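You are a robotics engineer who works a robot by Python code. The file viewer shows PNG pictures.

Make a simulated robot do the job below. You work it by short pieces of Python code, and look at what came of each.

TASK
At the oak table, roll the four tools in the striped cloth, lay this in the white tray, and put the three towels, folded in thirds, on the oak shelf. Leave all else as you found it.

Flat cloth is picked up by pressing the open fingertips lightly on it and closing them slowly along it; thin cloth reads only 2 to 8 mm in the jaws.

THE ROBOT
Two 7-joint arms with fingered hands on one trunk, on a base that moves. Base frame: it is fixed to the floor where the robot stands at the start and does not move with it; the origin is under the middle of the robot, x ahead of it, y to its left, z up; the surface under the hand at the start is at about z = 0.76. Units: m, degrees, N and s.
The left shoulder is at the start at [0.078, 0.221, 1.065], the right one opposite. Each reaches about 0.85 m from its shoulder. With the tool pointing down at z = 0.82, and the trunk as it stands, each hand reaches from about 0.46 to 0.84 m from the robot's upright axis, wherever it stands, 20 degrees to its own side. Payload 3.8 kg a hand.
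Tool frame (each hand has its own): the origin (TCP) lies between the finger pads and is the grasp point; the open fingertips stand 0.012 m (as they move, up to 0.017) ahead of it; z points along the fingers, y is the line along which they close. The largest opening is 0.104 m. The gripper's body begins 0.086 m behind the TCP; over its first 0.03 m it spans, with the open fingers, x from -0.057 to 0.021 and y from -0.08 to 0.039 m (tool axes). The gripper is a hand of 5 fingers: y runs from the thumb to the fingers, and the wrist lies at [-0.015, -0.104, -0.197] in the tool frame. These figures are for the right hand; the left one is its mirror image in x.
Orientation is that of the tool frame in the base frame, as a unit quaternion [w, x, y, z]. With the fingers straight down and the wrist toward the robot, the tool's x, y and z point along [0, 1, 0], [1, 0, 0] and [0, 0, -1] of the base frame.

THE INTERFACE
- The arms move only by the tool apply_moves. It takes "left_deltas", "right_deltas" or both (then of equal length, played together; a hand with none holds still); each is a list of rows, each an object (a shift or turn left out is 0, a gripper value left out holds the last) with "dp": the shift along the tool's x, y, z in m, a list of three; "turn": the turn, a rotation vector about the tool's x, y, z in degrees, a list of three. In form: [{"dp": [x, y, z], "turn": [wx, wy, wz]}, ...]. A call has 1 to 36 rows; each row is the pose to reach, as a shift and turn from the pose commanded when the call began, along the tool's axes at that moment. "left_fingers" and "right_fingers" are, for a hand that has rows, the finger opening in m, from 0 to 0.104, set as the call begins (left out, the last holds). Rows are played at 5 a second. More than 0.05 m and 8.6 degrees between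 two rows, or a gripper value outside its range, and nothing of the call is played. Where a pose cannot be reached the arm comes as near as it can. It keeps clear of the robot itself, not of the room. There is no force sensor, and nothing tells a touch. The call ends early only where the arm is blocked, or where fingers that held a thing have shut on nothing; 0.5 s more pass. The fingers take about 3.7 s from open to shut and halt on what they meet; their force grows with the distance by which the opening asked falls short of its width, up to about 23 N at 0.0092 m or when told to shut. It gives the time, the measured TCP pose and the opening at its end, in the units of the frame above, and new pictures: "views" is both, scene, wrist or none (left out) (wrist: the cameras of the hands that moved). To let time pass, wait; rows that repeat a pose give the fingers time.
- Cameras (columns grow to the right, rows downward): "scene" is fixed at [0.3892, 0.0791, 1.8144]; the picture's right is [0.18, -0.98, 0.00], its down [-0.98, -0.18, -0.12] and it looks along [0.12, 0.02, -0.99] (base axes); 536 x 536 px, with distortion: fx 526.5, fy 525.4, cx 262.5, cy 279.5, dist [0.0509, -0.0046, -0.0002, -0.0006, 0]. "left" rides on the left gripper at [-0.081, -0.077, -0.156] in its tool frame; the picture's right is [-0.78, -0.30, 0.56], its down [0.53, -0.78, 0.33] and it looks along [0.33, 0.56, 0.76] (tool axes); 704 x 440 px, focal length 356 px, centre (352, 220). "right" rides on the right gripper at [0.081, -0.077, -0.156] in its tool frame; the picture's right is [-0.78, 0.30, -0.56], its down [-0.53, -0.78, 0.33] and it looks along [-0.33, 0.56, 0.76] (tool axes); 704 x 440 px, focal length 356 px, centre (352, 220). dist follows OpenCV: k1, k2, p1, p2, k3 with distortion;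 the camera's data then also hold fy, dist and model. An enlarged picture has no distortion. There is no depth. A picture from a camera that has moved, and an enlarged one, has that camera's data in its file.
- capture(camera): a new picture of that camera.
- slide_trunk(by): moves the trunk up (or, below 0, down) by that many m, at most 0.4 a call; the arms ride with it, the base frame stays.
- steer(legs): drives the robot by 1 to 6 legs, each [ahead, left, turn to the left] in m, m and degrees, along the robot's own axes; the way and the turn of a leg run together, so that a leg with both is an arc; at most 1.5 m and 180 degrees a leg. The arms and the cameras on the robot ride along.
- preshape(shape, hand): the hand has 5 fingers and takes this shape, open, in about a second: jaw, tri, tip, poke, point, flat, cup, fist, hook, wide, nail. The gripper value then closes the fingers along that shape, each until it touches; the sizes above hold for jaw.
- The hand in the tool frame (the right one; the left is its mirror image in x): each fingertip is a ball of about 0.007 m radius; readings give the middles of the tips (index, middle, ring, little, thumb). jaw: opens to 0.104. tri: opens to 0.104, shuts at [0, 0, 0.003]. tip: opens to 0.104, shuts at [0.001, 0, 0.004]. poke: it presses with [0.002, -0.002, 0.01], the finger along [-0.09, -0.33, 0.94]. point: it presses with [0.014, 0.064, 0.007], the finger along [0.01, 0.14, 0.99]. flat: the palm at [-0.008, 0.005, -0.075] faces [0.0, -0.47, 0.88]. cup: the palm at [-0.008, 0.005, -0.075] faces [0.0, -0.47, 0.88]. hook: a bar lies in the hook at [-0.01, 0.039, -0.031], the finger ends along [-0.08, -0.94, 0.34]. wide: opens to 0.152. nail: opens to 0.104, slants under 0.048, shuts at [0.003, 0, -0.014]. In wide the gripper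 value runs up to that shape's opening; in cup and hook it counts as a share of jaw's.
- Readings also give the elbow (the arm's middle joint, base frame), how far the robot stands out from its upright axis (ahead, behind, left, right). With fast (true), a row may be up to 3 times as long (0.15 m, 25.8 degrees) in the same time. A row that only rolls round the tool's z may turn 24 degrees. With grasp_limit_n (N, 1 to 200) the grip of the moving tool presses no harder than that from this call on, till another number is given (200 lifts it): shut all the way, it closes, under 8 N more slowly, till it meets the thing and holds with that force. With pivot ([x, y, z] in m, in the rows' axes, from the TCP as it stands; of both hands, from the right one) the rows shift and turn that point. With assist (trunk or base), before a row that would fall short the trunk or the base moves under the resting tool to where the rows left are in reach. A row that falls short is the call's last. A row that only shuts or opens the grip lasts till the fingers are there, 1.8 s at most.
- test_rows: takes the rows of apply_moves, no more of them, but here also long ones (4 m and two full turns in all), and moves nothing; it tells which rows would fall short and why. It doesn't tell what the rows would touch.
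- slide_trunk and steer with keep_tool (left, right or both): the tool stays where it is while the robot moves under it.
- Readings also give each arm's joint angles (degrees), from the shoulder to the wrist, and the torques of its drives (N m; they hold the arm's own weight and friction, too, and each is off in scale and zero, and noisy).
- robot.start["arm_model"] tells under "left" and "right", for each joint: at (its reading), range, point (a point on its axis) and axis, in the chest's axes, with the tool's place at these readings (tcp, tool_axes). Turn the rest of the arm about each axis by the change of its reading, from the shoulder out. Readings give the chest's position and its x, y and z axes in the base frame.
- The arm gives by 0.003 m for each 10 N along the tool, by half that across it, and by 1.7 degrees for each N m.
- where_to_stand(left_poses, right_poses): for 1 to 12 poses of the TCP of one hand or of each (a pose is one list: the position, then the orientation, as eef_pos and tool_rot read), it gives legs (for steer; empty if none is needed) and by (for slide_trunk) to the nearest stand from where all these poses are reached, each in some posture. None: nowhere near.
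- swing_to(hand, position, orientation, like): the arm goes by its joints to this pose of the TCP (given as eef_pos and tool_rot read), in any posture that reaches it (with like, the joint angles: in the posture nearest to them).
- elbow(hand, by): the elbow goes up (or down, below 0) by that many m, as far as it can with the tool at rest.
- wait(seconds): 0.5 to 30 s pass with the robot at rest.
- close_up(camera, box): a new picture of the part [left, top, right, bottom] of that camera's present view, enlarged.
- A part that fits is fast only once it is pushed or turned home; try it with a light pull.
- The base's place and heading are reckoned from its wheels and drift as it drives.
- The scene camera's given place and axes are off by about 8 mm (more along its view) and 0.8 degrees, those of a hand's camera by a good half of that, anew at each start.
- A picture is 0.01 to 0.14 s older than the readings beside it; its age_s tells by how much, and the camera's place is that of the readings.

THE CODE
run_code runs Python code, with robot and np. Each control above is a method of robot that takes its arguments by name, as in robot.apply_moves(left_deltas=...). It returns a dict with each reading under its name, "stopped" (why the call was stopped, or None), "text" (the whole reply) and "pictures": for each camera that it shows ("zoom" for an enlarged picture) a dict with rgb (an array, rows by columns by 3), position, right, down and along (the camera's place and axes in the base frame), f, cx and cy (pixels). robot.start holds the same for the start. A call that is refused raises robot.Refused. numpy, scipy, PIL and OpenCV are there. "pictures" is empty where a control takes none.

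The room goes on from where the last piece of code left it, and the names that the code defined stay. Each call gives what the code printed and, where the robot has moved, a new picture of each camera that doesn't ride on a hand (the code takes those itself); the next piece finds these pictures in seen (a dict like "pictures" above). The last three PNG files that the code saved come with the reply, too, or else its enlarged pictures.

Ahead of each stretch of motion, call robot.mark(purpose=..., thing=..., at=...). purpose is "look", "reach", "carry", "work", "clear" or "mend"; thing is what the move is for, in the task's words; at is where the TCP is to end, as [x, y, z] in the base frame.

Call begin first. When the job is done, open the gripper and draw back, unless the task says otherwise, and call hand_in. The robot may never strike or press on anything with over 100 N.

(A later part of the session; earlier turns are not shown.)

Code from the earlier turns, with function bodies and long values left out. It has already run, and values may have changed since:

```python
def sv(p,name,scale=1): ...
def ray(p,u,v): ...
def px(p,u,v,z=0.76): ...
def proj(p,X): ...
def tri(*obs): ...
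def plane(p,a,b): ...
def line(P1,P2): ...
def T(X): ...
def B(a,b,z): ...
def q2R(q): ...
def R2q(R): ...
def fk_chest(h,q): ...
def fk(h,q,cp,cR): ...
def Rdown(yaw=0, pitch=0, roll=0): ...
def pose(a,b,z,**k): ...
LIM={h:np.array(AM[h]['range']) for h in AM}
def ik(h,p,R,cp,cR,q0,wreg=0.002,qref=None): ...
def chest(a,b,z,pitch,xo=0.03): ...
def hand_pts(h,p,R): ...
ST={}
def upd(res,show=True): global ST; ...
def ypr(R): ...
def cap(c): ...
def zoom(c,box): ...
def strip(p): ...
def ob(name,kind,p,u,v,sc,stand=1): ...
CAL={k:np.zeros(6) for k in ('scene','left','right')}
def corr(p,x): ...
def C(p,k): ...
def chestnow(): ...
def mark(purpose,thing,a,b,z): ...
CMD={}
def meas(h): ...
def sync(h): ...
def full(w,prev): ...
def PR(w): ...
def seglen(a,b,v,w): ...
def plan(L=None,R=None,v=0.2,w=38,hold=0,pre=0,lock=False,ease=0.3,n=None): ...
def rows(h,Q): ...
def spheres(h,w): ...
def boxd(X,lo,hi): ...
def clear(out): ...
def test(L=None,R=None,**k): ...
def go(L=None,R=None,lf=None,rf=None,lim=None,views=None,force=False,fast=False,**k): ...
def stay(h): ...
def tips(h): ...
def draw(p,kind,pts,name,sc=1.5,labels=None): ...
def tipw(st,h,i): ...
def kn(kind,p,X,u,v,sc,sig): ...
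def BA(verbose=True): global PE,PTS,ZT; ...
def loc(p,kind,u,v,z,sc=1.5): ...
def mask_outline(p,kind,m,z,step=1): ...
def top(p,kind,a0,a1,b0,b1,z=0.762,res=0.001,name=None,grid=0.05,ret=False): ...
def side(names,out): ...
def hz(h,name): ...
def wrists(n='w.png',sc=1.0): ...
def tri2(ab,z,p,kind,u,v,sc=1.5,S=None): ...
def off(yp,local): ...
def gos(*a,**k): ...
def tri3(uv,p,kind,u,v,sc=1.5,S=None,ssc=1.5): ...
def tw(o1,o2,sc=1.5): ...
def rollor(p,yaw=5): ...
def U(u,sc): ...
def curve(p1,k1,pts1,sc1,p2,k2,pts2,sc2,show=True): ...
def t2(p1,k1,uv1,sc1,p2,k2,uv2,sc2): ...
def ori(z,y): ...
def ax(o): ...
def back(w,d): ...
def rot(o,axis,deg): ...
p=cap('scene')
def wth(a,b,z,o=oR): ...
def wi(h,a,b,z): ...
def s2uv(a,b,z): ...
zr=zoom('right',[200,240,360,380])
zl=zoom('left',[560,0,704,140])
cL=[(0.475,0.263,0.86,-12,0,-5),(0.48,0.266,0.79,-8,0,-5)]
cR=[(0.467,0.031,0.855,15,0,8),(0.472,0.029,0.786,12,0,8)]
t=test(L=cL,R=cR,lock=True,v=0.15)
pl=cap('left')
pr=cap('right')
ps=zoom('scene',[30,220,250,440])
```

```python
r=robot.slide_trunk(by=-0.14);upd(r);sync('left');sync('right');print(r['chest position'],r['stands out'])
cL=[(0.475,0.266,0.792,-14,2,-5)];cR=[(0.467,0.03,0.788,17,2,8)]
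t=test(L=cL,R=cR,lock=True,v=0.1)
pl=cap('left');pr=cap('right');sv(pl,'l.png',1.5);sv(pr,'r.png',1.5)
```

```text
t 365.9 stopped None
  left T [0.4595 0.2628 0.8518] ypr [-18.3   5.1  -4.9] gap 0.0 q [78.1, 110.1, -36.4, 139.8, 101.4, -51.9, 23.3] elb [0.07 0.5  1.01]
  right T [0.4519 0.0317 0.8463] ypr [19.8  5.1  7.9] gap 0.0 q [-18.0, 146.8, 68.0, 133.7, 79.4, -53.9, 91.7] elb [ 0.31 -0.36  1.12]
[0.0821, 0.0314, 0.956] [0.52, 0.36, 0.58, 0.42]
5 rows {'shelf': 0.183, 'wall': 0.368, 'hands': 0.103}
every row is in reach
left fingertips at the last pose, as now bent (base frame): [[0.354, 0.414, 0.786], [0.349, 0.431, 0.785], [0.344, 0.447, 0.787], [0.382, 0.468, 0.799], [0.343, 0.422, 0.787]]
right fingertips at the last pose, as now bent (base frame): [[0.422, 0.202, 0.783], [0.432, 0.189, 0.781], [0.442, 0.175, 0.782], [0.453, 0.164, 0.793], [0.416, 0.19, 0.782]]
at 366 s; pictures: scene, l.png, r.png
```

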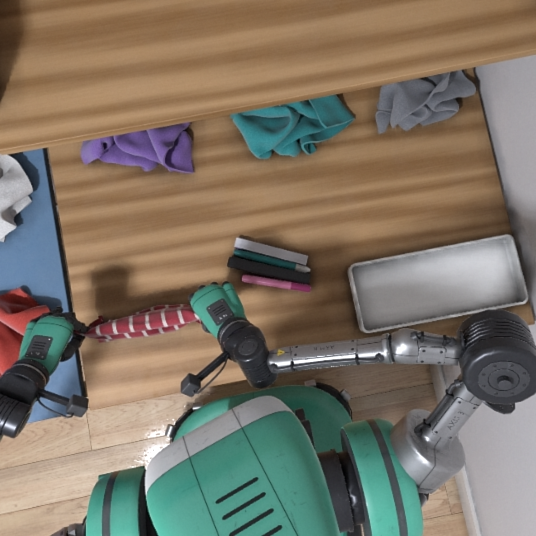

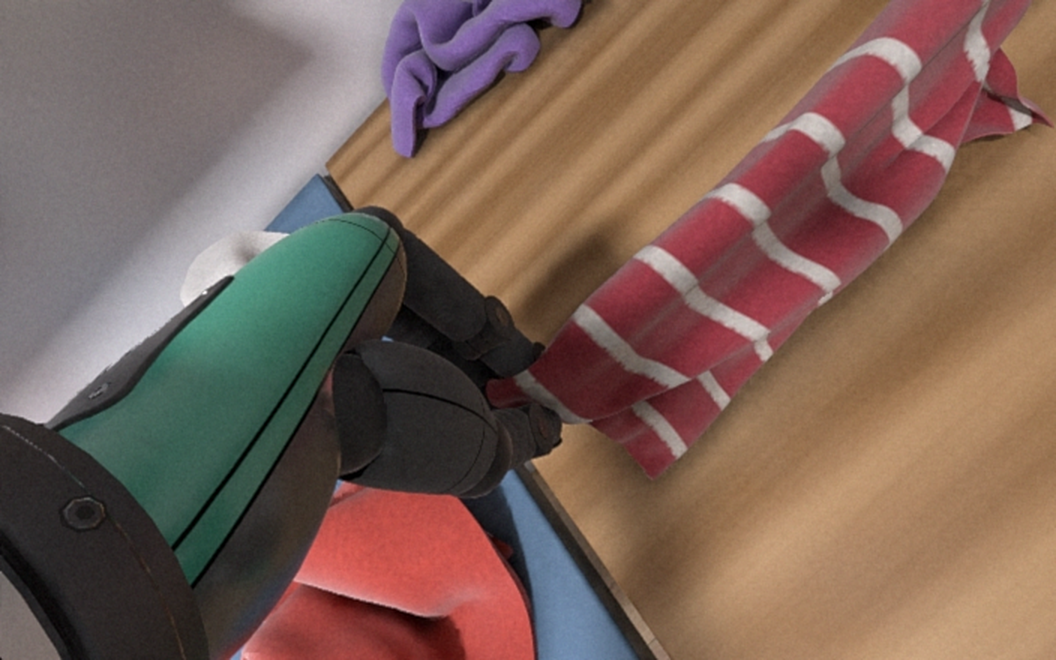

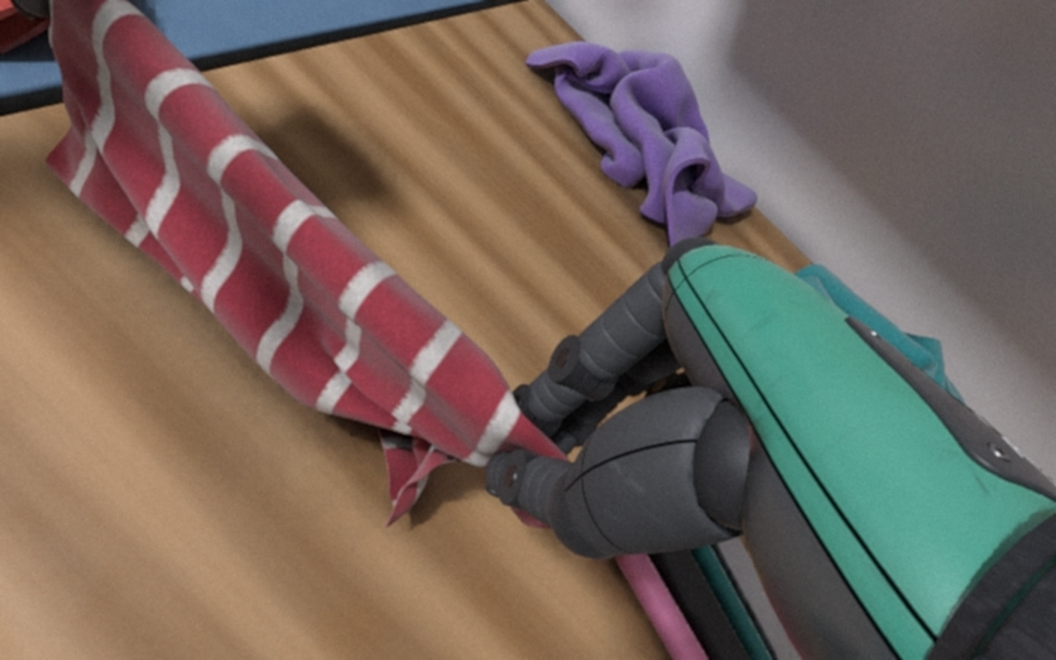

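```python
import inspect
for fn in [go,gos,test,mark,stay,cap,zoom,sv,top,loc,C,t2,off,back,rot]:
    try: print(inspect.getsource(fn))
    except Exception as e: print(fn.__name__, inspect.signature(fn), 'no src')
print(CMD)
p=cap('scene'); sv(p,'s0',2)
```

```text
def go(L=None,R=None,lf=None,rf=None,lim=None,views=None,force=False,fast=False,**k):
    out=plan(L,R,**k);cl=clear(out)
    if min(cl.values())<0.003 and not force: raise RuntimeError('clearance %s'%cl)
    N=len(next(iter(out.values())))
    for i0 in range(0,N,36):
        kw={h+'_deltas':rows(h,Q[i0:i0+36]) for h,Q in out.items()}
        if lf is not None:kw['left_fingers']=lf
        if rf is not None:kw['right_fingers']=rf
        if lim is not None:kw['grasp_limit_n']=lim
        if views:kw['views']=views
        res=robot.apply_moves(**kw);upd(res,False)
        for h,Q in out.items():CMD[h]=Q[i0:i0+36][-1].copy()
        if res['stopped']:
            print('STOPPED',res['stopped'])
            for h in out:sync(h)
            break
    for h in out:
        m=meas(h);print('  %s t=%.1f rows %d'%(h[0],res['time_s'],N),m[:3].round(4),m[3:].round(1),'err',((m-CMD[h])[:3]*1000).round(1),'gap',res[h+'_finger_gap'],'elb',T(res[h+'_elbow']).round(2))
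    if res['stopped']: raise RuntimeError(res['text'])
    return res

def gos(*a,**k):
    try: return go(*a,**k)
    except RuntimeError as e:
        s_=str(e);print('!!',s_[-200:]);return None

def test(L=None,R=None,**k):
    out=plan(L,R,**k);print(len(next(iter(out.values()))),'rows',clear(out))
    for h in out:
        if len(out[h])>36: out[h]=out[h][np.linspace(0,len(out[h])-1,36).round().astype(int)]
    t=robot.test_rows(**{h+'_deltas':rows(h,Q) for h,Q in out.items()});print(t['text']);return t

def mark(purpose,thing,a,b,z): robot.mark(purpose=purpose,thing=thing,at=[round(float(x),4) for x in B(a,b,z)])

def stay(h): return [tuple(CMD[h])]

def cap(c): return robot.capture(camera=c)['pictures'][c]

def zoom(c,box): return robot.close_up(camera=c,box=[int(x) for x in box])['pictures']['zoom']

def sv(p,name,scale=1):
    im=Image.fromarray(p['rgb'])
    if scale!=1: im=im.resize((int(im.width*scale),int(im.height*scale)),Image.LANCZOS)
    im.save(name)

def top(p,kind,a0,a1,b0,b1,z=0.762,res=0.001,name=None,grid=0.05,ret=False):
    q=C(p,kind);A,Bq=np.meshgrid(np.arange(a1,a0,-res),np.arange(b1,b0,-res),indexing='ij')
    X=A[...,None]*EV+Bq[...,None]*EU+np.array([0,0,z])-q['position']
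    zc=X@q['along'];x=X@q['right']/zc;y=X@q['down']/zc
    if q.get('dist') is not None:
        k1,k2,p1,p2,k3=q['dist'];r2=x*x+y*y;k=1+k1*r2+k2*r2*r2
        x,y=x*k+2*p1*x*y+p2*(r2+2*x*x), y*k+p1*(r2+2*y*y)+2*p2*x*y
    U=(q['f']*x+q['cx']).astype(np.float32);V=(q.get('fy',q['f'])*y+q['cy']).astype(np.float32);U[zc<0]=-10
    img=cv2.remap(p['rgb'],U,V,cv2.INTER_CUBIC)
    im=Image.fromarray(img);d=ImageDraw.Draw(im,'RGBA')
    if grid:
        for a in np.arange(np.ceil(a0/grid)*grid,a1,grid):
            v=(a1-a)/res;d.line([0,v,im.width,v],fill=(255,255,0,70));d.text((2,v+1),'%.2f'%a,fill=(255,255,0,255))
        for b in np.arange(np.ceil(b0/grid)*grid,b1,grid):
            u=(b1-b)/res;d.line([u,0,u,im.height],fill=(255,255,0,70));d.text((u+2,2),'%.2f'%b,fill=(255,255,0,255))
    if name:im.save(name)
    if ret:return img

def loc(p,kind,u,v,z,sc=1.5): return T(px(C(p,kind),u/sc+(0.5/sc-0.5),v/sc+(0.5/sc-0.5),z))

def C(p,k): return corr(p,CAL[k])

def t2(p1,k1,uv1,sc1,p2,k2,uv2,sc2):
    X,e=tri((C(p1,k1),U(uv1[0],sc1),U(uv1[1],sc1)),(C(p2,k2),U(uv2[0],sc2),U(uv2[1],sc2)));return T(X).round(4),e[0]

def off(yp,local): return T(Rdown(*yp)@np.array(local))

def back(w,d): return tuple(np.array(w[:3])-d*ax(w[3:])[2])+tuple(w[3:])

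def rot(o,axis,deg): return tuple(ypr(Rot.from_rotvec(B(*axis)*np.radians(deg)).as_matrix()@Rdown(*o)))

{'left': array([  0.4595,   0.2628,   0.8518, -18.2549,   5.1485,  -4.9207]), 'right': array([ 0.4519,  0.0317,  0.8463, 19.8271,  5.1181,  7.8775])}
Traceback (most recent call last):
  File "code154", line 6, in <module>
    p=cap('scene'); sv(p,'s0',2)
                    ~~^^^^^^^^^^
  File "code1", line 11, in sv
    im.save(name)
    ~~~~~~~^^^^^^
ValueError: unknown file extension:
at 366 s; pictures: none, as the robot has not moved
```

```python
p=cap('scene'); sv(p,'s0.png',2)
pl=cap('left'); sv(pl,'l.png',1.5)
pr=cap('right'); sv(pr,'r.png',1.5)
print(CAL.keys())
```

```text
dict_keys(['scene', 'left', 'right'])
at 366 s; pictures: s0.png, l.png, r.png
```

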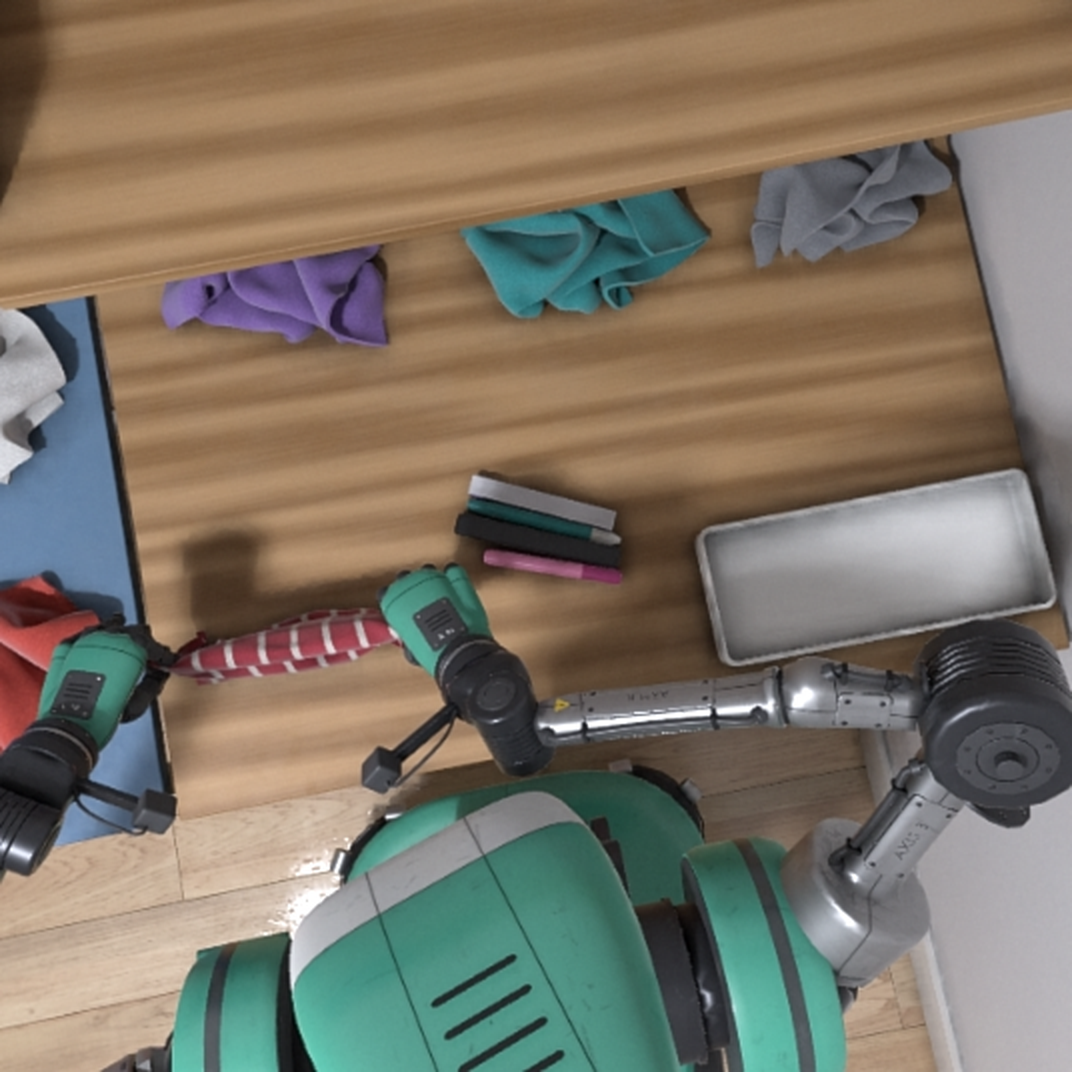

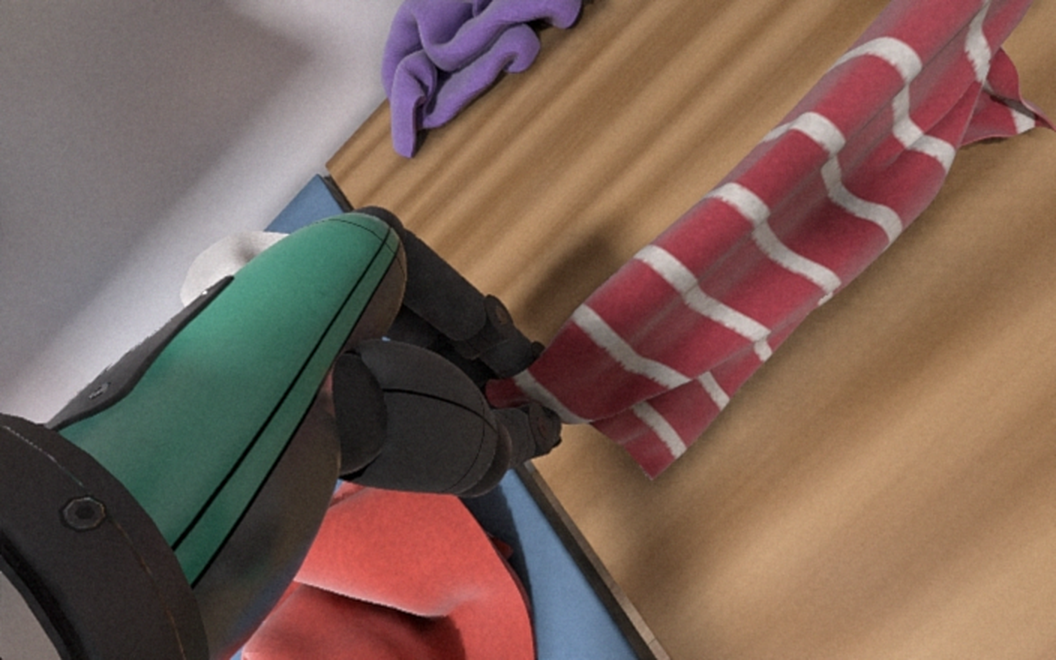

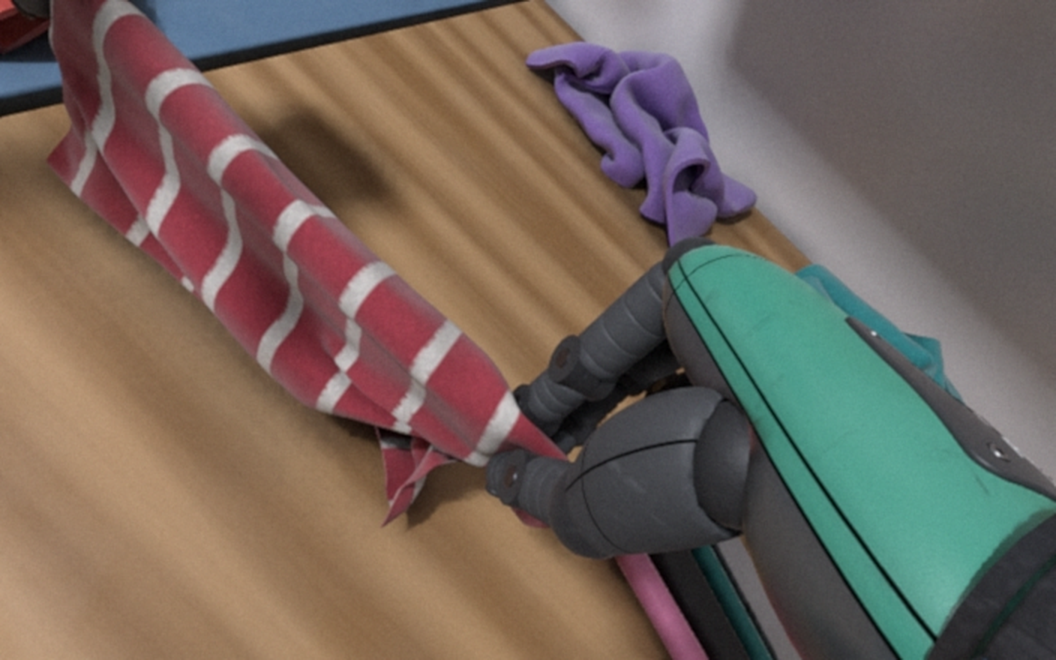

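```python
cL=[(0.478,0.266,0.792,-14,2,-5)];cR=[(0.470,0.034,0.790,17,2,8)]
t=test(cL,cR)
mark('mend','striped cloth',0.478,0.266,0.792)
if 'every row' in t['text']:
    res=gos(cL,cR,v=0.1,views='both')
    if res:
        sv(res['pictures']['left'],'l.png',1.5);sv(res['pictures']['right'],'r.png',1.5)
```

```text
4 rows {'shelf': 0.183, 'wall': 0.365, 'hands': 0.099}
every row is in reach
left fingertips at the last pose, as now bent (base frame): [[0.357, 0.416, 0.786], [0.352, 0.433, 0.785], [0.347, 0.448, 0.787], [0.385, 0.469, 0.799], [0.346, 0.423, 0.787]]
right fingertips at the last pose, as now bent (base frame): [[0.423, 0.207, 0.785], [0.433, 0.193, 0.783], [0.444, 0.18, 0.784], [0.455, 0.168, 0.794], [0.417, 0.195, 0.784]]
  l t=367.8 rows 5 [0.4794 0.2659 0.79  ] [-13.7   1.8  -5.2] err [ 1.4 -0.1 -2. ] gap 0.0 elb [0.11 0.51 0.99]
  r t=367.8 rows 5 [0.4707 0.0338 0.789 ] [17.1  1.8  8.1] err [ 0.7 -0.2 -1. ] gap 0.0 elb [ 0.36 -0.36  1.05]
at 368 s; pictures: scene, l.png, r.png
```

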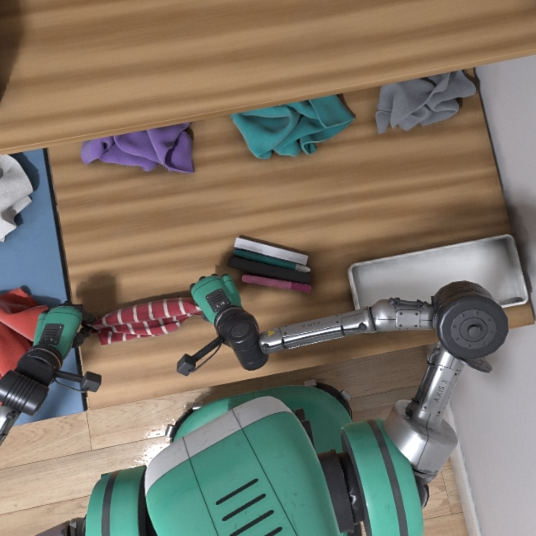

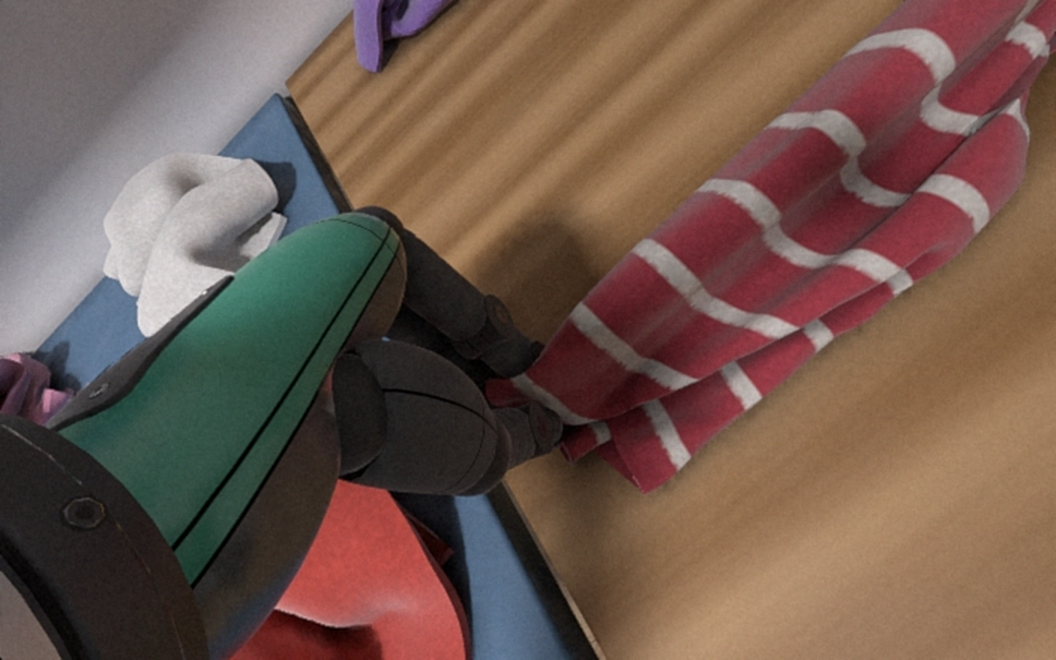

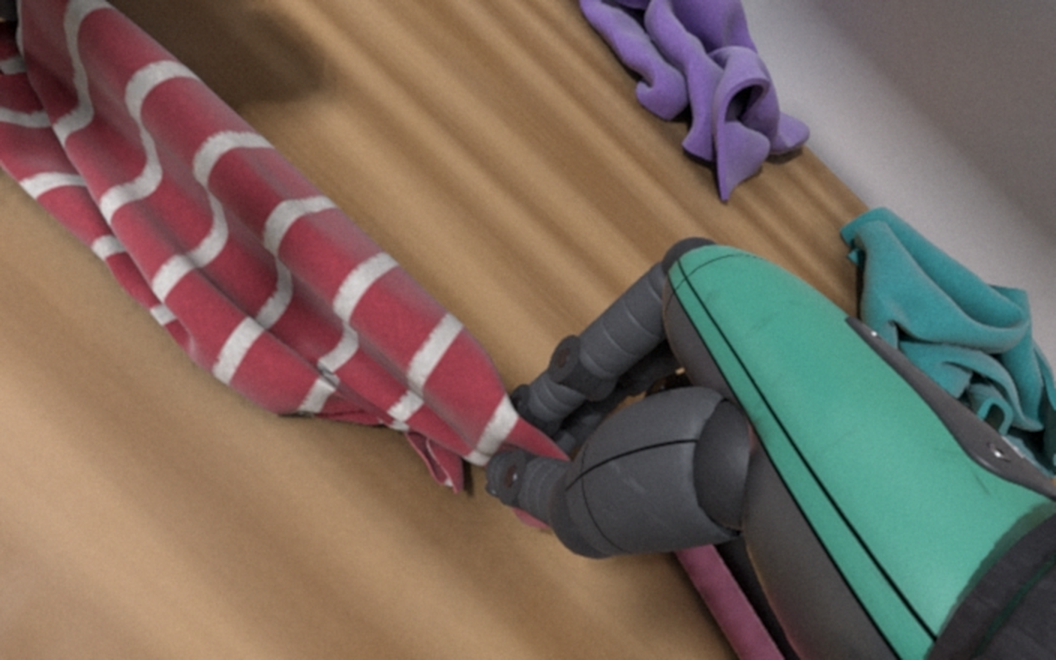

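```python
L1=[(0.478,0.27,0.796),(0.47,0.29,0.86,-25,0,-5)];R1=[(0.470,0.031,0.796),(0.465,0.0,0.88,20,0,8)]
t=test(L1,R1)
mark('clear','striped cloth',0.47,0.29,0.86)
if 'every row' in t['text']:
    gos(stay('left'),stay('right'),lf=0.04,rf=0.04,n=1)
    res=gos(L1,R1,v=0.12,views='both')
    if res:
        sv(res['pictures']['left'],'l.png',1.5);sv(res['pictures']['right'],'r.png',1.5)
    z=zoom('scene',[60,240,240,400]);sv(z,'z.png',1.5)
```

```text
4 rows {'shelf': 0.162, 'wall': 0.365, 'hands': 0.11}
every row is in reach
left fingertips at the last pose, as now bent (base frame): [[0.34, 0.434, 0.853], [0.338, 0.452, 0.853], [0.336, 0.468, 0.855], [0.378, 0.481, 0.866], [0.33, 0.443, 0.855]]
right fingertips at the last pose, as now bent (base frame): [[0.431, 0.174, 0.875], [0.441, 0.16, 0.873], [0.453, 0.147, 0.874], [0.465, 0.137, 0.884], [0.425, 0.16, 0.875]]
  l t=368.9 rows 1 [0.4794 0.2664 0.7899] [-13.7   1.9  -5.1] err [ 1.4  0.4 -2.1] gap 0.0396 elb [0.11 0.51 1.  ]
  r t=368.9 rows 1 [0.4709 0.0335 0.7885] [17.1  1.8  8. ] err [ 0.9 -0.5 -1.5] gap 0.0384 elb [ 0.36 -0.36  1.05]
  l t=370.6 rows 6 [0.4713 0.2903 0.8572] [-24.6  -0.2  -5.3] err [ 1.3  0.3 -2.8] gap 0.0396 elb [0.1  0.51 0.99]
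  r t=370.6 rows 6 [ 0.4667 -0.0003  0.8784] [20.  -0.5  8.1] err [ 1.7 -0.3 -1.6] gap 0.0384 elb [ 0.32 -0.4   1.07]
at 371 s; pictures: scene, l.png, r.png, z.png
```

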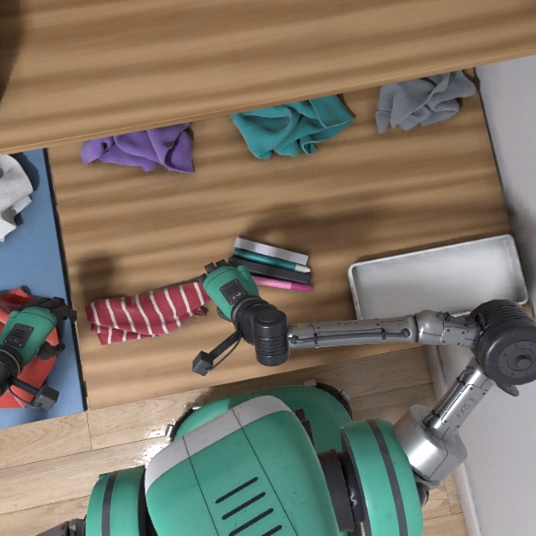

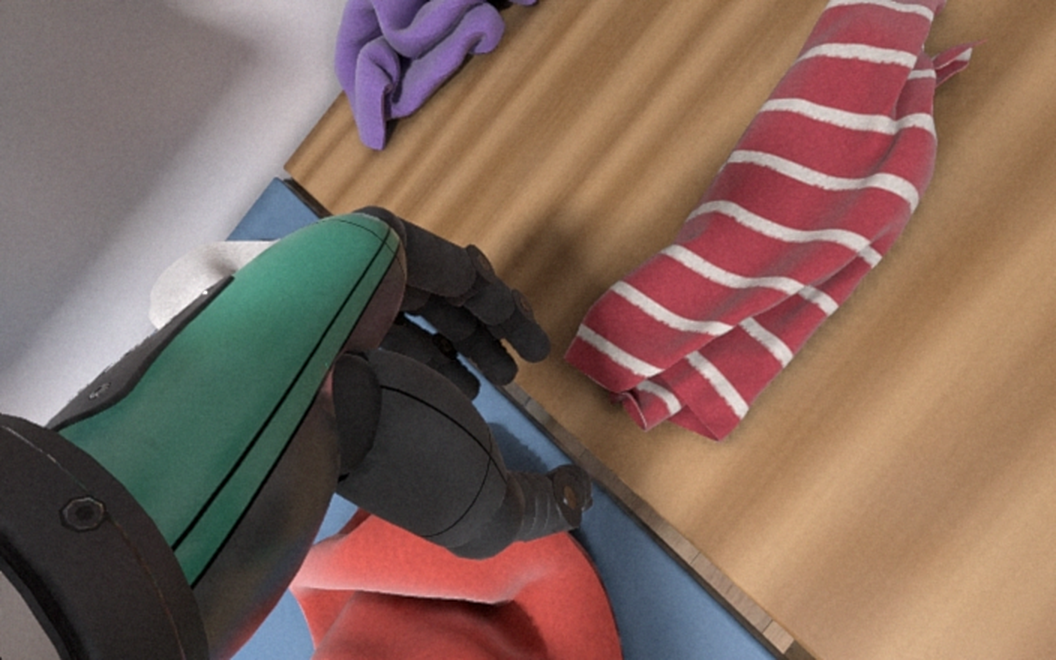

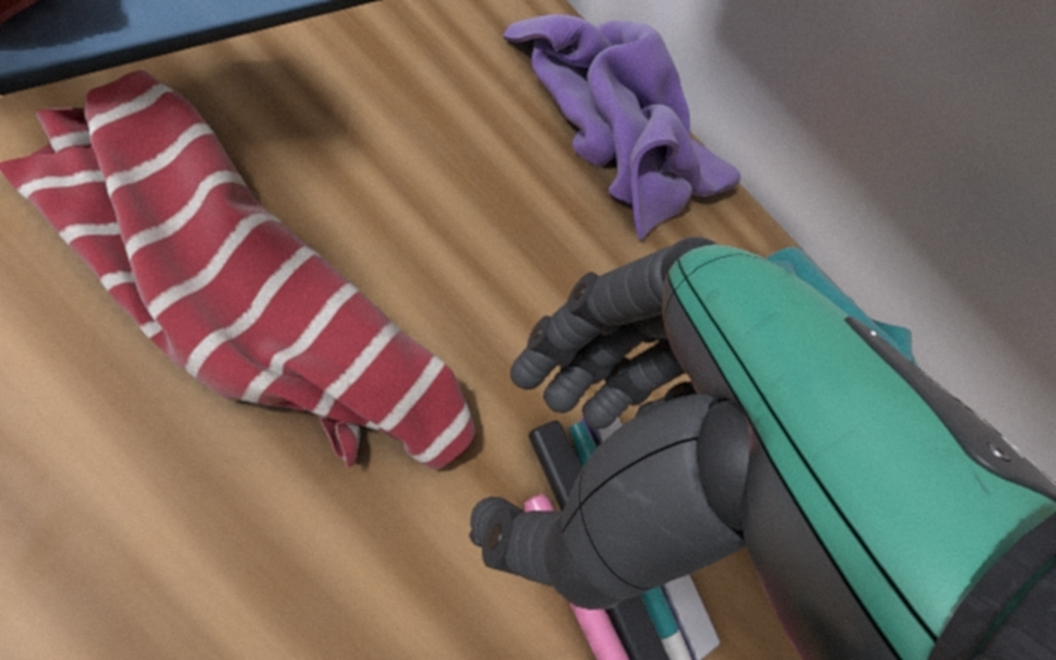

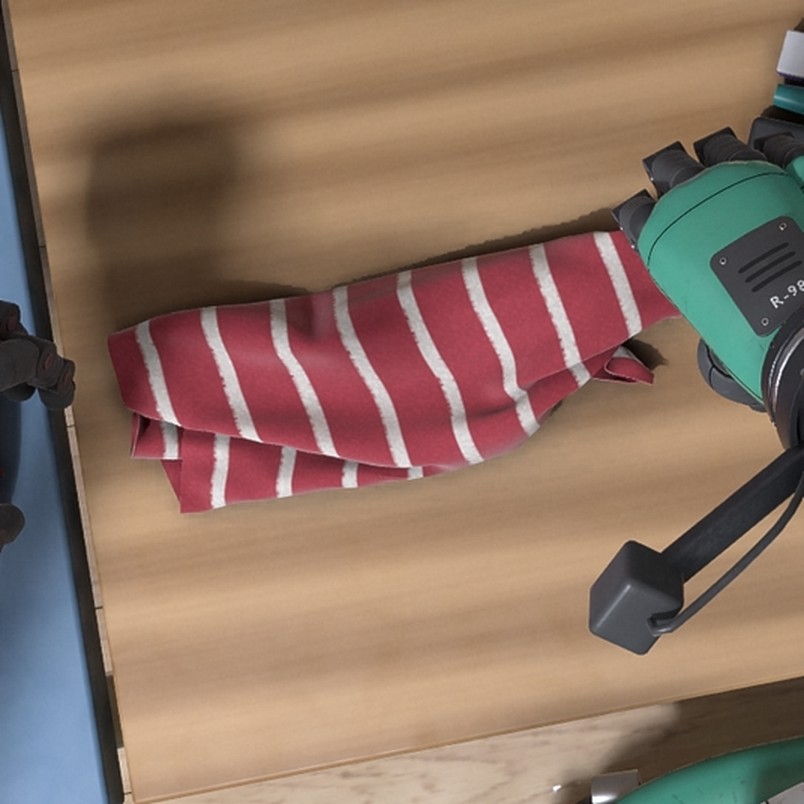

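```python
zl=zoom('left',[370,200,530,310]);sv(zl,'zl.png',1.5)
zr=zoom('right',[180,240,300,330]);sv(zr,'zr.png',1.5)
zl2=zoom('left',[570,0,690,90]);sv(zl2,'zl2.png',1.5)
print(zl['rgb'].shape,zr['rgb'].shape,zl2['rgb'].shape)
```

```text
(440, 704, 3) (440, 704, 3) (440, 704, 3)
at 371 s; pictures: zl.png, zr.png, zl2.png
```

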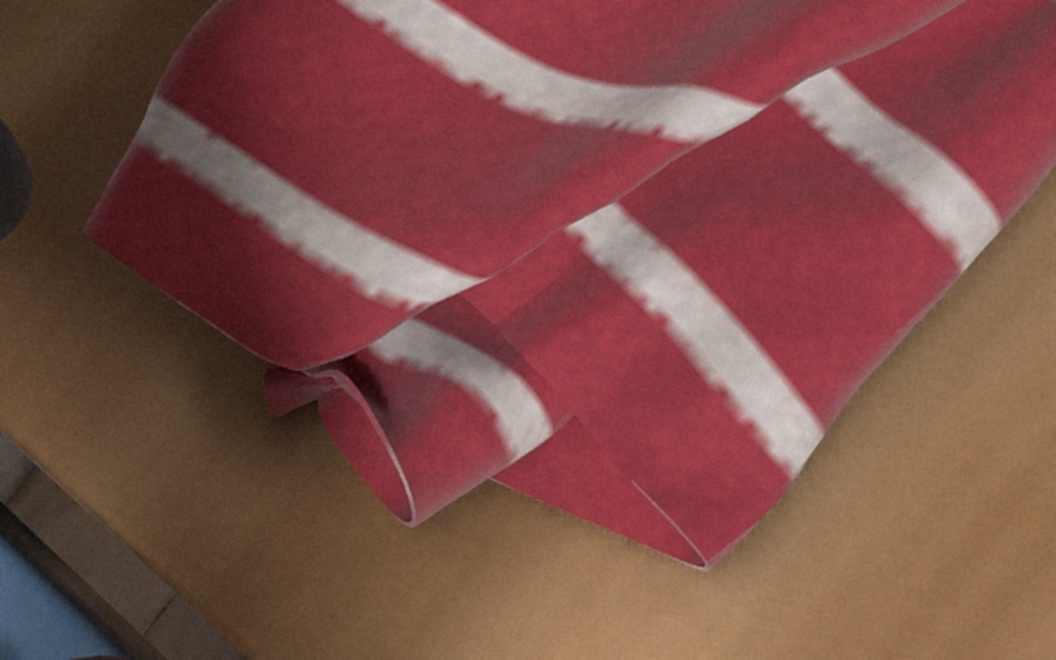

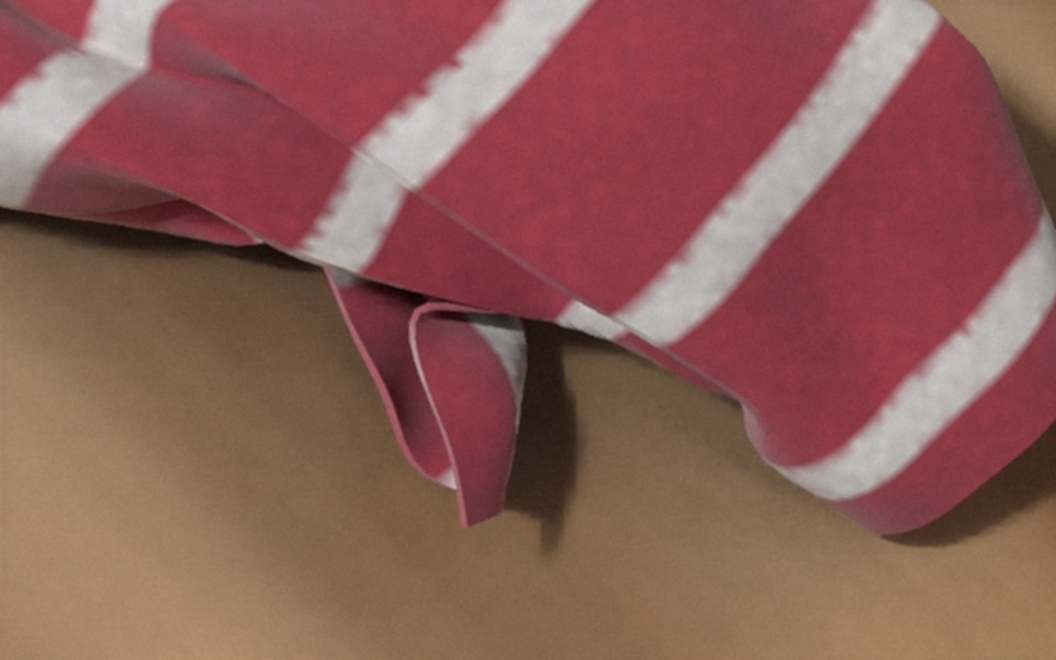

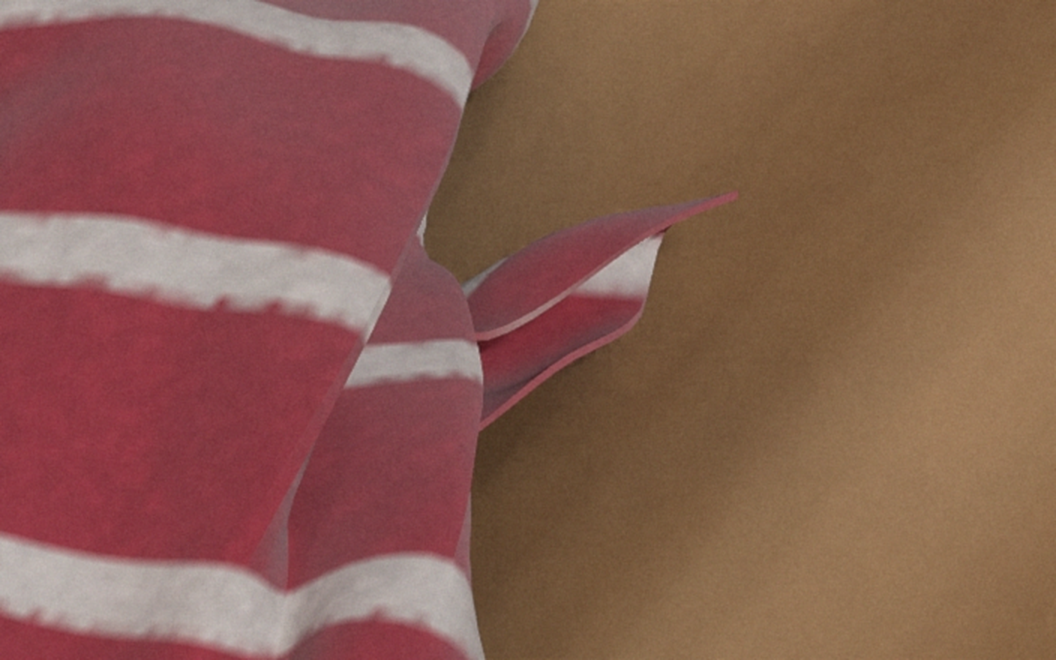

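```python
print('tip',t2(zl2,'left',(738,195),1.5,zr,'right',(463,527),1.5))
print('low bend',t2(zl2,'left',(640,315),1.5,zr,'right',(425,472),1.5))
print('upper loop',t2(zl2,'left',(490,338),1.5,zr,'right',(415,312),1.5))
print('low edge in',t2(zl2,'left',(482,428),1.5,zr,'right',(345,310),1.5))
zs=zoom('scene',[160,275,240,345]);sv(zs,'zs.png',1.5)
top(zs,'scene',0.40,0.53,-0.0,0.16,z=0.77,res=0.0002,name='t.png',grid=0.01)
print(ST.keys() if isinstance(ST,dict) else type(ST))
```

```text
tip (array([0.447 , 0.0397, 0.7757]), 0.0042)
low bend (array([0.45  , 0.0467, 0.7678]), 0.0041)
upper loop (array([0.4577, 0.0589, 0.7759]), 0.0037)
low edge in (array([0.4546, 0.0642, 0.7709]), 0.0039)
dict_keys(['stopped', 'text', 'time_s', 'left_eef_pos', 'left_tool_rot', 'left_finger_gap', 'left_shape', 'left_fingertips', 'left_joint angles', 'left_joint torques', 'left_elbow', 'right_eef_pos', 'right_tool_rot', 'right_finger_gap', 'right_shape', 'right_fingertips', 'right_joint angles', 'right_joint torques', 'right_elbow', "left joints allow a turn about the tool's z of", "right joints allow a turn about the tool's z of", 'trunk travel left (down, up)', 'robot x, y, heading', 'stands out', 'chest position', 'chest axes', 'pictures'])
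at 371 s; pictures: zs.png, t.png
```

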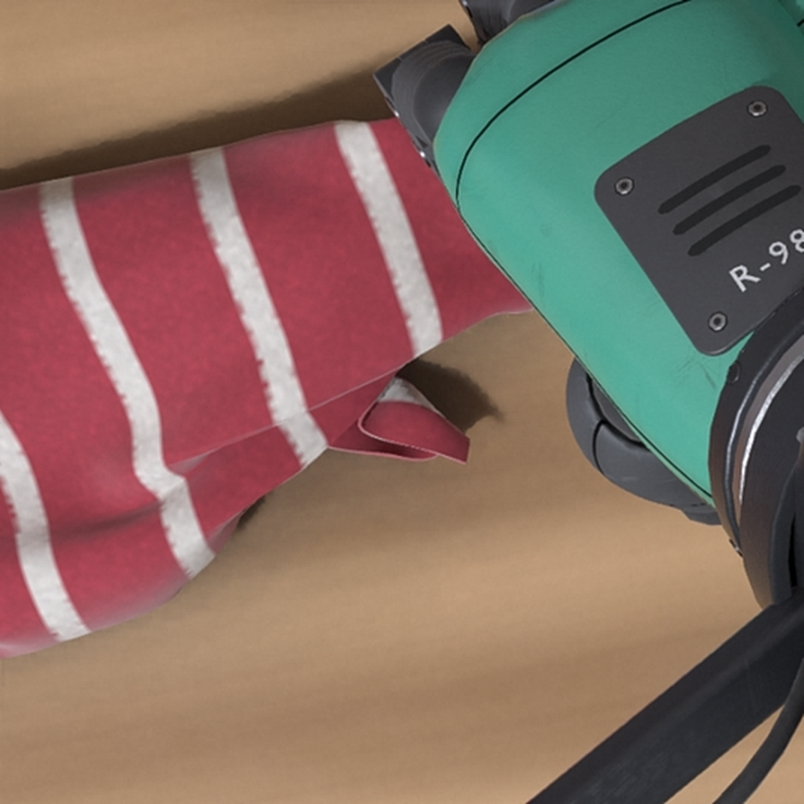

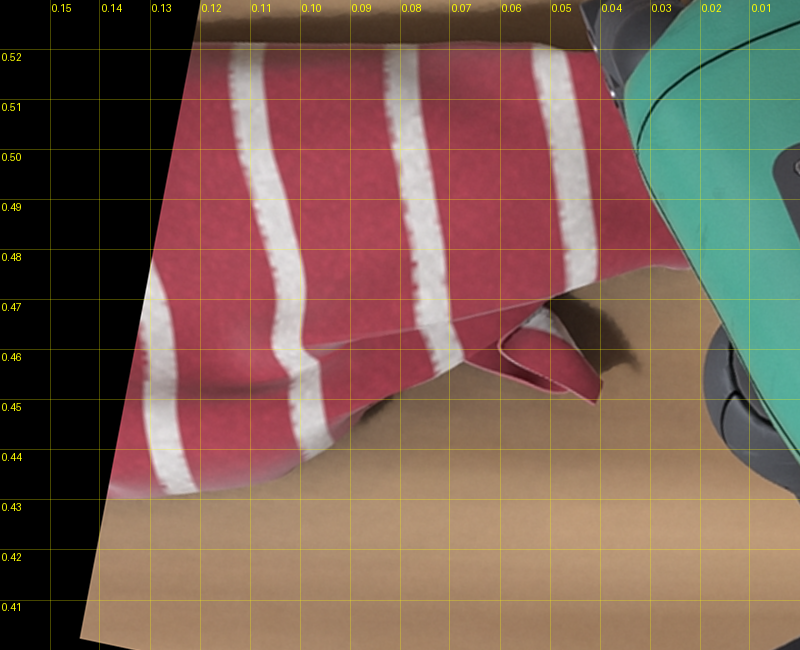

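```python
mark('reach','corner of the striped cloth',0.452,0.044,0.77)
res=robot.slide_trunk(by=0.14);upd(res);sync('left');sync('right');print(res['text'][:1500])
print(CMD)
NAT=[34,31,-44,103,14,-74,47]
for w in [(0.452,0.044,0.77,-30,0,0),(0.452,0.044,0.77,-20,0,0),(0.44,0.02,0.87,-20,0,0),(0.452,0.044,0.77,0,0,0),(0.52,0.12,1.1,30,40,0),(0.52,0.12,1.1,20,0,0)]:
    p_,R_=PR(w)
    print(w,ik('right',p_,R_,*chestnow(),NAT))
```

```text
t 373.0 stopped None
  left T [0.4727 0.2904 0.9962] ypr [-24.6  -0.3  -5.2] gap 0.0396 q [51.5, 84.2, -24.8, 119.0, 93.2, -69.5, 10.3] elb [0.11 0.51 1.1 ]
  right T [ 0.4677 -0.0008  1.0169] ypr [20.  -0.4  8. ] gap 0.0384 q [-30.8, 146.8, 57.8, 118.8, 93.9, -45.3, 67.6] elb [ 0.24 -0.36  1.3 ]
time_s: 373.0
left_eef_pos: [0.3357, 0.4417, 0.9962]
left_tool_rot: [0.029, 0.727, 0.685, -0.035]
left_finger_gap: 0.0396
left_shape: jaw
left_fingertips: [[-0.006, 0.0267, 0.0039], [0.0105, 0.027, 0.0048], [0.0278, 0.0285, 0.0009], [0.0435, 0.0295, -0.012], [0.0005, -0.028, 0.0035]]
left_joint angles: [51.5, 84.2, -24.8, 119.0, 93.2, -69.5, 10.3]
left_joint torques: [9.23, 8.84, 9.03, -0.27, -0.03, 0.85, -0.04]
left_elbow: [-0.0799, 0.5162, 1.0981]
right_eef_pos: [0.4363, 0.1684, 1.0169]
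right_tool_rot: [-0.065, 0.412, 0.909, 0.026]
right_finger_gap: 0.0384
right_shape: jaw
right_fingertips: [[0.0058, 0.0271, 0.0038], [-0.0108, 0.0267, 0.0036], [-0.0277, 0.0275, 0.0008], [-0.0429, 0.0304, -0.0124], [0.0, -0.0279, 0.0033]]
right_joint angles: [-30.8, 146.8, 57.8, 118.8, 93.9, -45.3, 67.6]
right_joint torques: [11.41, -0.26, 6.13, -3.97, -0.31, 0.47, -0.08]
right_elbow: [0.356, -0.2491, 1.295]
trunk travel left (down, up): [-0.193, 0.263]
robot x, y, heading: [-0.0021, 0.0019, 21.0]
stands out: [0.54, 0.36, 0.58, 0.43]
chest position: [0.0221, 0.0086, 1.1186]
chest axes: [[0.9186, 0.3506, -0.1823], [-0.3566, 0.9343, -0.0002], [0.1703, 0.0651, 0.9832]]
{'left': array([  0.4727,   0.2904,   0.9962, -24.5924,  -0.3328,  -5.2002]), 'right': array([ 0.4677, -0.0008,  1.0169, 20.0101, -0.3637,  8.0169])}
(0.452, 0.044, 0.77, -30, 0, 0) (array([  23.8881,  -11.9505,  -45.7649,   99.555 ,  -35.6976, -104.5109,
         63.5349]), np.float64(7.174521520800712e-16), 10.489128396029145, array([[ 0.1128, -0.1197,  1.1116],
       [ 0.1374, -0.1842,  1.1116],
       [ 0.1495, -0.1601,  1.0283],
       [ 0.1881, -0.0779,  0.8428],
       [ 0.2278,  0.0212,  0.8648],
       [ 0.3001,  0.2056,  0.9673],
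       [ 0.3327,  0.2006,  0.9233]]))
(0.452, 0.044, 0.77, -20, 0, 0) (array([  23.9687,   -7.7238,  -46.567 ,  103.5575,  -29.732 , -100.894 ,
         56.8629]), np.float64(2.3239931990430557e-16), 14.10603835736751, array([[ 0.1128, -0.1197,  1.1116],
       [ 0.1374, -0.1842,  1.1116],
       [ 0.1521, -0.1659,  1.0272],
       [ 0.1966, -0.0967,  0.8378],
       [ 0.2351,  0.0024,  0.8616],
       [ 0.3015,  0.1873,  0.9673],
       [ 0.3345,  0.188 ,  0.9233]]))
(0.44, 0.02, 0.87, -20, 0, 0) (array([  24.2231,  -16.5762,  -41.0483,  115.2147,  -38.5915, -111.7607,
         40.1477]), np.float64(2.554571787110403e-16), 3.2392796076481716, array([[ 0.1128, -0.1197,  1.1116],
       [ 0.1374, -0.1842,  1.1116],
       [ 0.1471, -0.1537,  1.0301],
       [ 0.1821, -0.058 ,  0.8504],
       [ 0.2251,  0.0254,  0.906 ],
       [ 0.299 ,  0.1605,  1.0673],
       [ 0.332 ,  0.1613,  1.0233]]))
(0.452, 0.044, 0.77, 0, 0, 0) (array([ 32.8606,   6.9227, -53.2502, 109.6173,  -7.5345, -95.1402,
        52.241 ]), np.float64(5.26866761117004e-16), 19.859769220299853, array([[ 0.1128, -0.1197,  1.1116],
       [ 0.1374, -0.1842,  1.1116],
       [ 0.1721, -0.1822,  1.0312],
       [ 0.2609, -0.1495,  0.8477],
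       [ 0.2871, -0.0459,  0.8695],
       [ 0.3136,  0.1527,  0.9673],
       [ 0.3444,  0.1647,  0.9233]]))
(0.52, 0.12, 1.1, 30, 40, 0) (array([ 73.2281,  12.8879, -54.1202, 117.8848,  14.429 , -76.1954,
        46.6309]), np.float64(4.717674088451363e-16), 26.1151882748905, array([[ 0.1128, -0.1197,  1.1116],
       [ 0.1374, -0.1842,  1.1116],
       [ 0.2153, -0.1753,  1.0725],
       [ 0.4005, -0.1284,  0.9942],
       [ 0.3928, -0.0358,  1.0511],
       [ 0.3236,  0.1294,  1.184 ],
       [ 0.3571,  0.1711,  1.1716]]))
(0.52, 0.12, 1.1, 20, 0, 0) (array([116.1534,   7.3677, -76.7673,  83.2922,  72.9506, -86.1964,
        55.9063]), np.float64(1.5460073809834617e-16), 28.80363636919492, array([[ 0.1128, -0.1197,  1.1116],
       [ 0.1374, -0.1842,  1.1116],
       [ 0.2195, -0.1648,  1.1351],
       [ 0.4027, -0.0924,  1.1973],
       [ 0.4125,  0.0097,  1.2341],
       [ 0.3728,  0.2199,  1.2973],
       [ 0.3976,  0.2416,  1.2533]]))
at 373 s; pictures: scene
```

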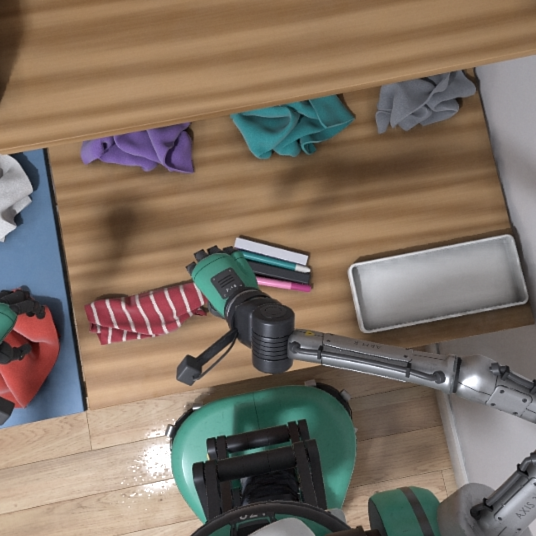

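```python
for yw in (0,-15,-25):
    t=test(None,[(0.445,0.02,0.80,yw,0,0),(0.452,0.044,0.77,yw,0,0)])
    print()
print(LIM['right'])
```

```text
8 rows {'shelf': 0.164, 'wall': 0.377, 'hands': 0.157}
right hand would fall short: row 4, 5, 6, 7, 8 (row 4: joint 1, 2 at its end (1 is at the shoulder); short by 0.033 m and 4.0 degrees; another posture of the arm reaches the last pose; with assist the robot looks for a place from which the rows are in reach)
right fingertips at the last pose, as now bent (base frame): [[0.427, 0.22, 0.768], [0.433, 0.204, 0.768], [0.439, 0.188, 0.771], [0.448, 0.176, 0.784], [0.378, 0.195, 0.769]]

10 rows {'shelf': 0.163, 'wall': 0.376, 'hands': 0.145}
right hand would fall short: row 4, 5, 6, 7, 8, 9, 10 (row 4: joint 1, 2 at its end (1 is at the shoulder); short by 0.031 m and 6.0 degrees; another posture of the arm reaches the last pose; with assist the robot looks for a place from which the rows are in reach)
right fingertips at the last pose, as now bent (base frame): [[0.43, 0.214, 0.768], [0.432, 0.197, 0.768], [0.434, 0.18, 0.771], [0.439, 0.165, 0.784], [0.376, 0.202, 0.769]]

12 rows {'shelf': 0.162, 'wall': 0.376, 'hands': 0.137}
right hand would fall short: row 4, 5, 6, 7, 8, 9, 10, 11, 12 (row 4: joint 1, 2 at its end (1 is at the shoulder); short by 0.02 m and 6.0 degrees; another posture of the arm reaches the last pose; with assist the robot looks for a place from which the rows are in reach)
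right fingertips at the last pose, as now bent (base frame): [[0.431, 0.209, 0.768], [0.43, 0.192, 0.768], [0.429, 0.175, 0.771], [0.431, 0.16, 0.783], [0.376, 0.207, 0.769]]

[[ -66.  170.]
 [ -23.  147.]
 [-147.  147.]
 [   2.  144.]
 [-164.  164.]
 [-115.  115.]
 [-172.  172.]]
at 373 s; pictures: scene
```

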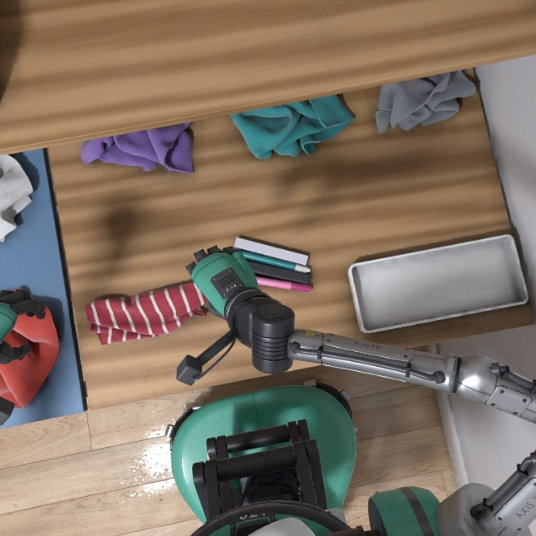

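```python
w=(0.455,0.0,0.87,0,0,0)
p_,R_=PR(w)
q,e,m,P=ik('right',p_,R_,*chestnow(),NAT);print(q.round(1),e,m,T(P[3]).round(2))
res=robot.swing_to(hand='right',position=[float(x) for x in p_],orientation=[float(x) for x in R2q(R_)],like=[float(x) for x in q])
upd(res);sync('right');print(res['stopped'])
for yw in (0,-15,-25):
    t=test(None,[(0.445,0.02,0.80,yw,0,0),(0.452,0.044,0.77,yw,0,0)])
    print()
pr=cap('right');sv(pr,'r.png',1.5)
```

```text
[ 85.5  29.7 -84.4 121.   40.8 -93.8  86.8] 6.435889328283517e-16 21.158651722709564 [ 0.32 -0.34  1.05]
t 379.2 stopped None
  left T [0.4716 0.2902 0.9973] ypr [-24.6  -0.3  -5.2] gap 0.0396 q [51.0, 84.2, -24.2, 119.1, 93.2, -69.6, 10.3] elb [0.11 0.51 1.1 ]
  right T [0.4549 0.0004 0.8698] ypr [-0.1 -0.2  0.1] gap 0.0384 q [82.8, 29.4, -82.0, 120.8, 39.4, -95.1, 85.3] elb [ 0.32 -0.34  1.04]
None
5 rows {'shelf': 0.232, 'wall': 0.398, 'hands': 0.171}
every row is in reach
right fingertips at the last pose, as now bent (base frame): [[0.429, 0.219, 0.766], [0.435, 0.204, 0.766], [0.441, 0.188, 0.769], [0.45, 0.175, 0.782], [0.38, 0.194, 0.767]]

5 rows {'shelf': 0.232, 'wall': 0.398, 'hands': 0.152}
every row is in reach
right fingertips at the last pose, as now bent (base frame): [[0.432, 0.213, 0.766], [0.434, 0.196, 0.766], [0.436, 0.179, 0.769], [0.441, 0.165, 0.782], [0.378, 0.201, 0.767]]

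7 rows {'shelf': 0.228, 'wall': 0.397, 'hands': 0.14}
every row is in reach
right fingertips at the last pose, as now bent (base frame): [[0.433, 0.208, 0.766], [0.432, 0.191, 0.766], [0.431, 0.174, 0.769], [0.433, 0.159, 0.782], [0.378, 0.206, 0.767]]
at 379 s; pictures: scene, r.png
```

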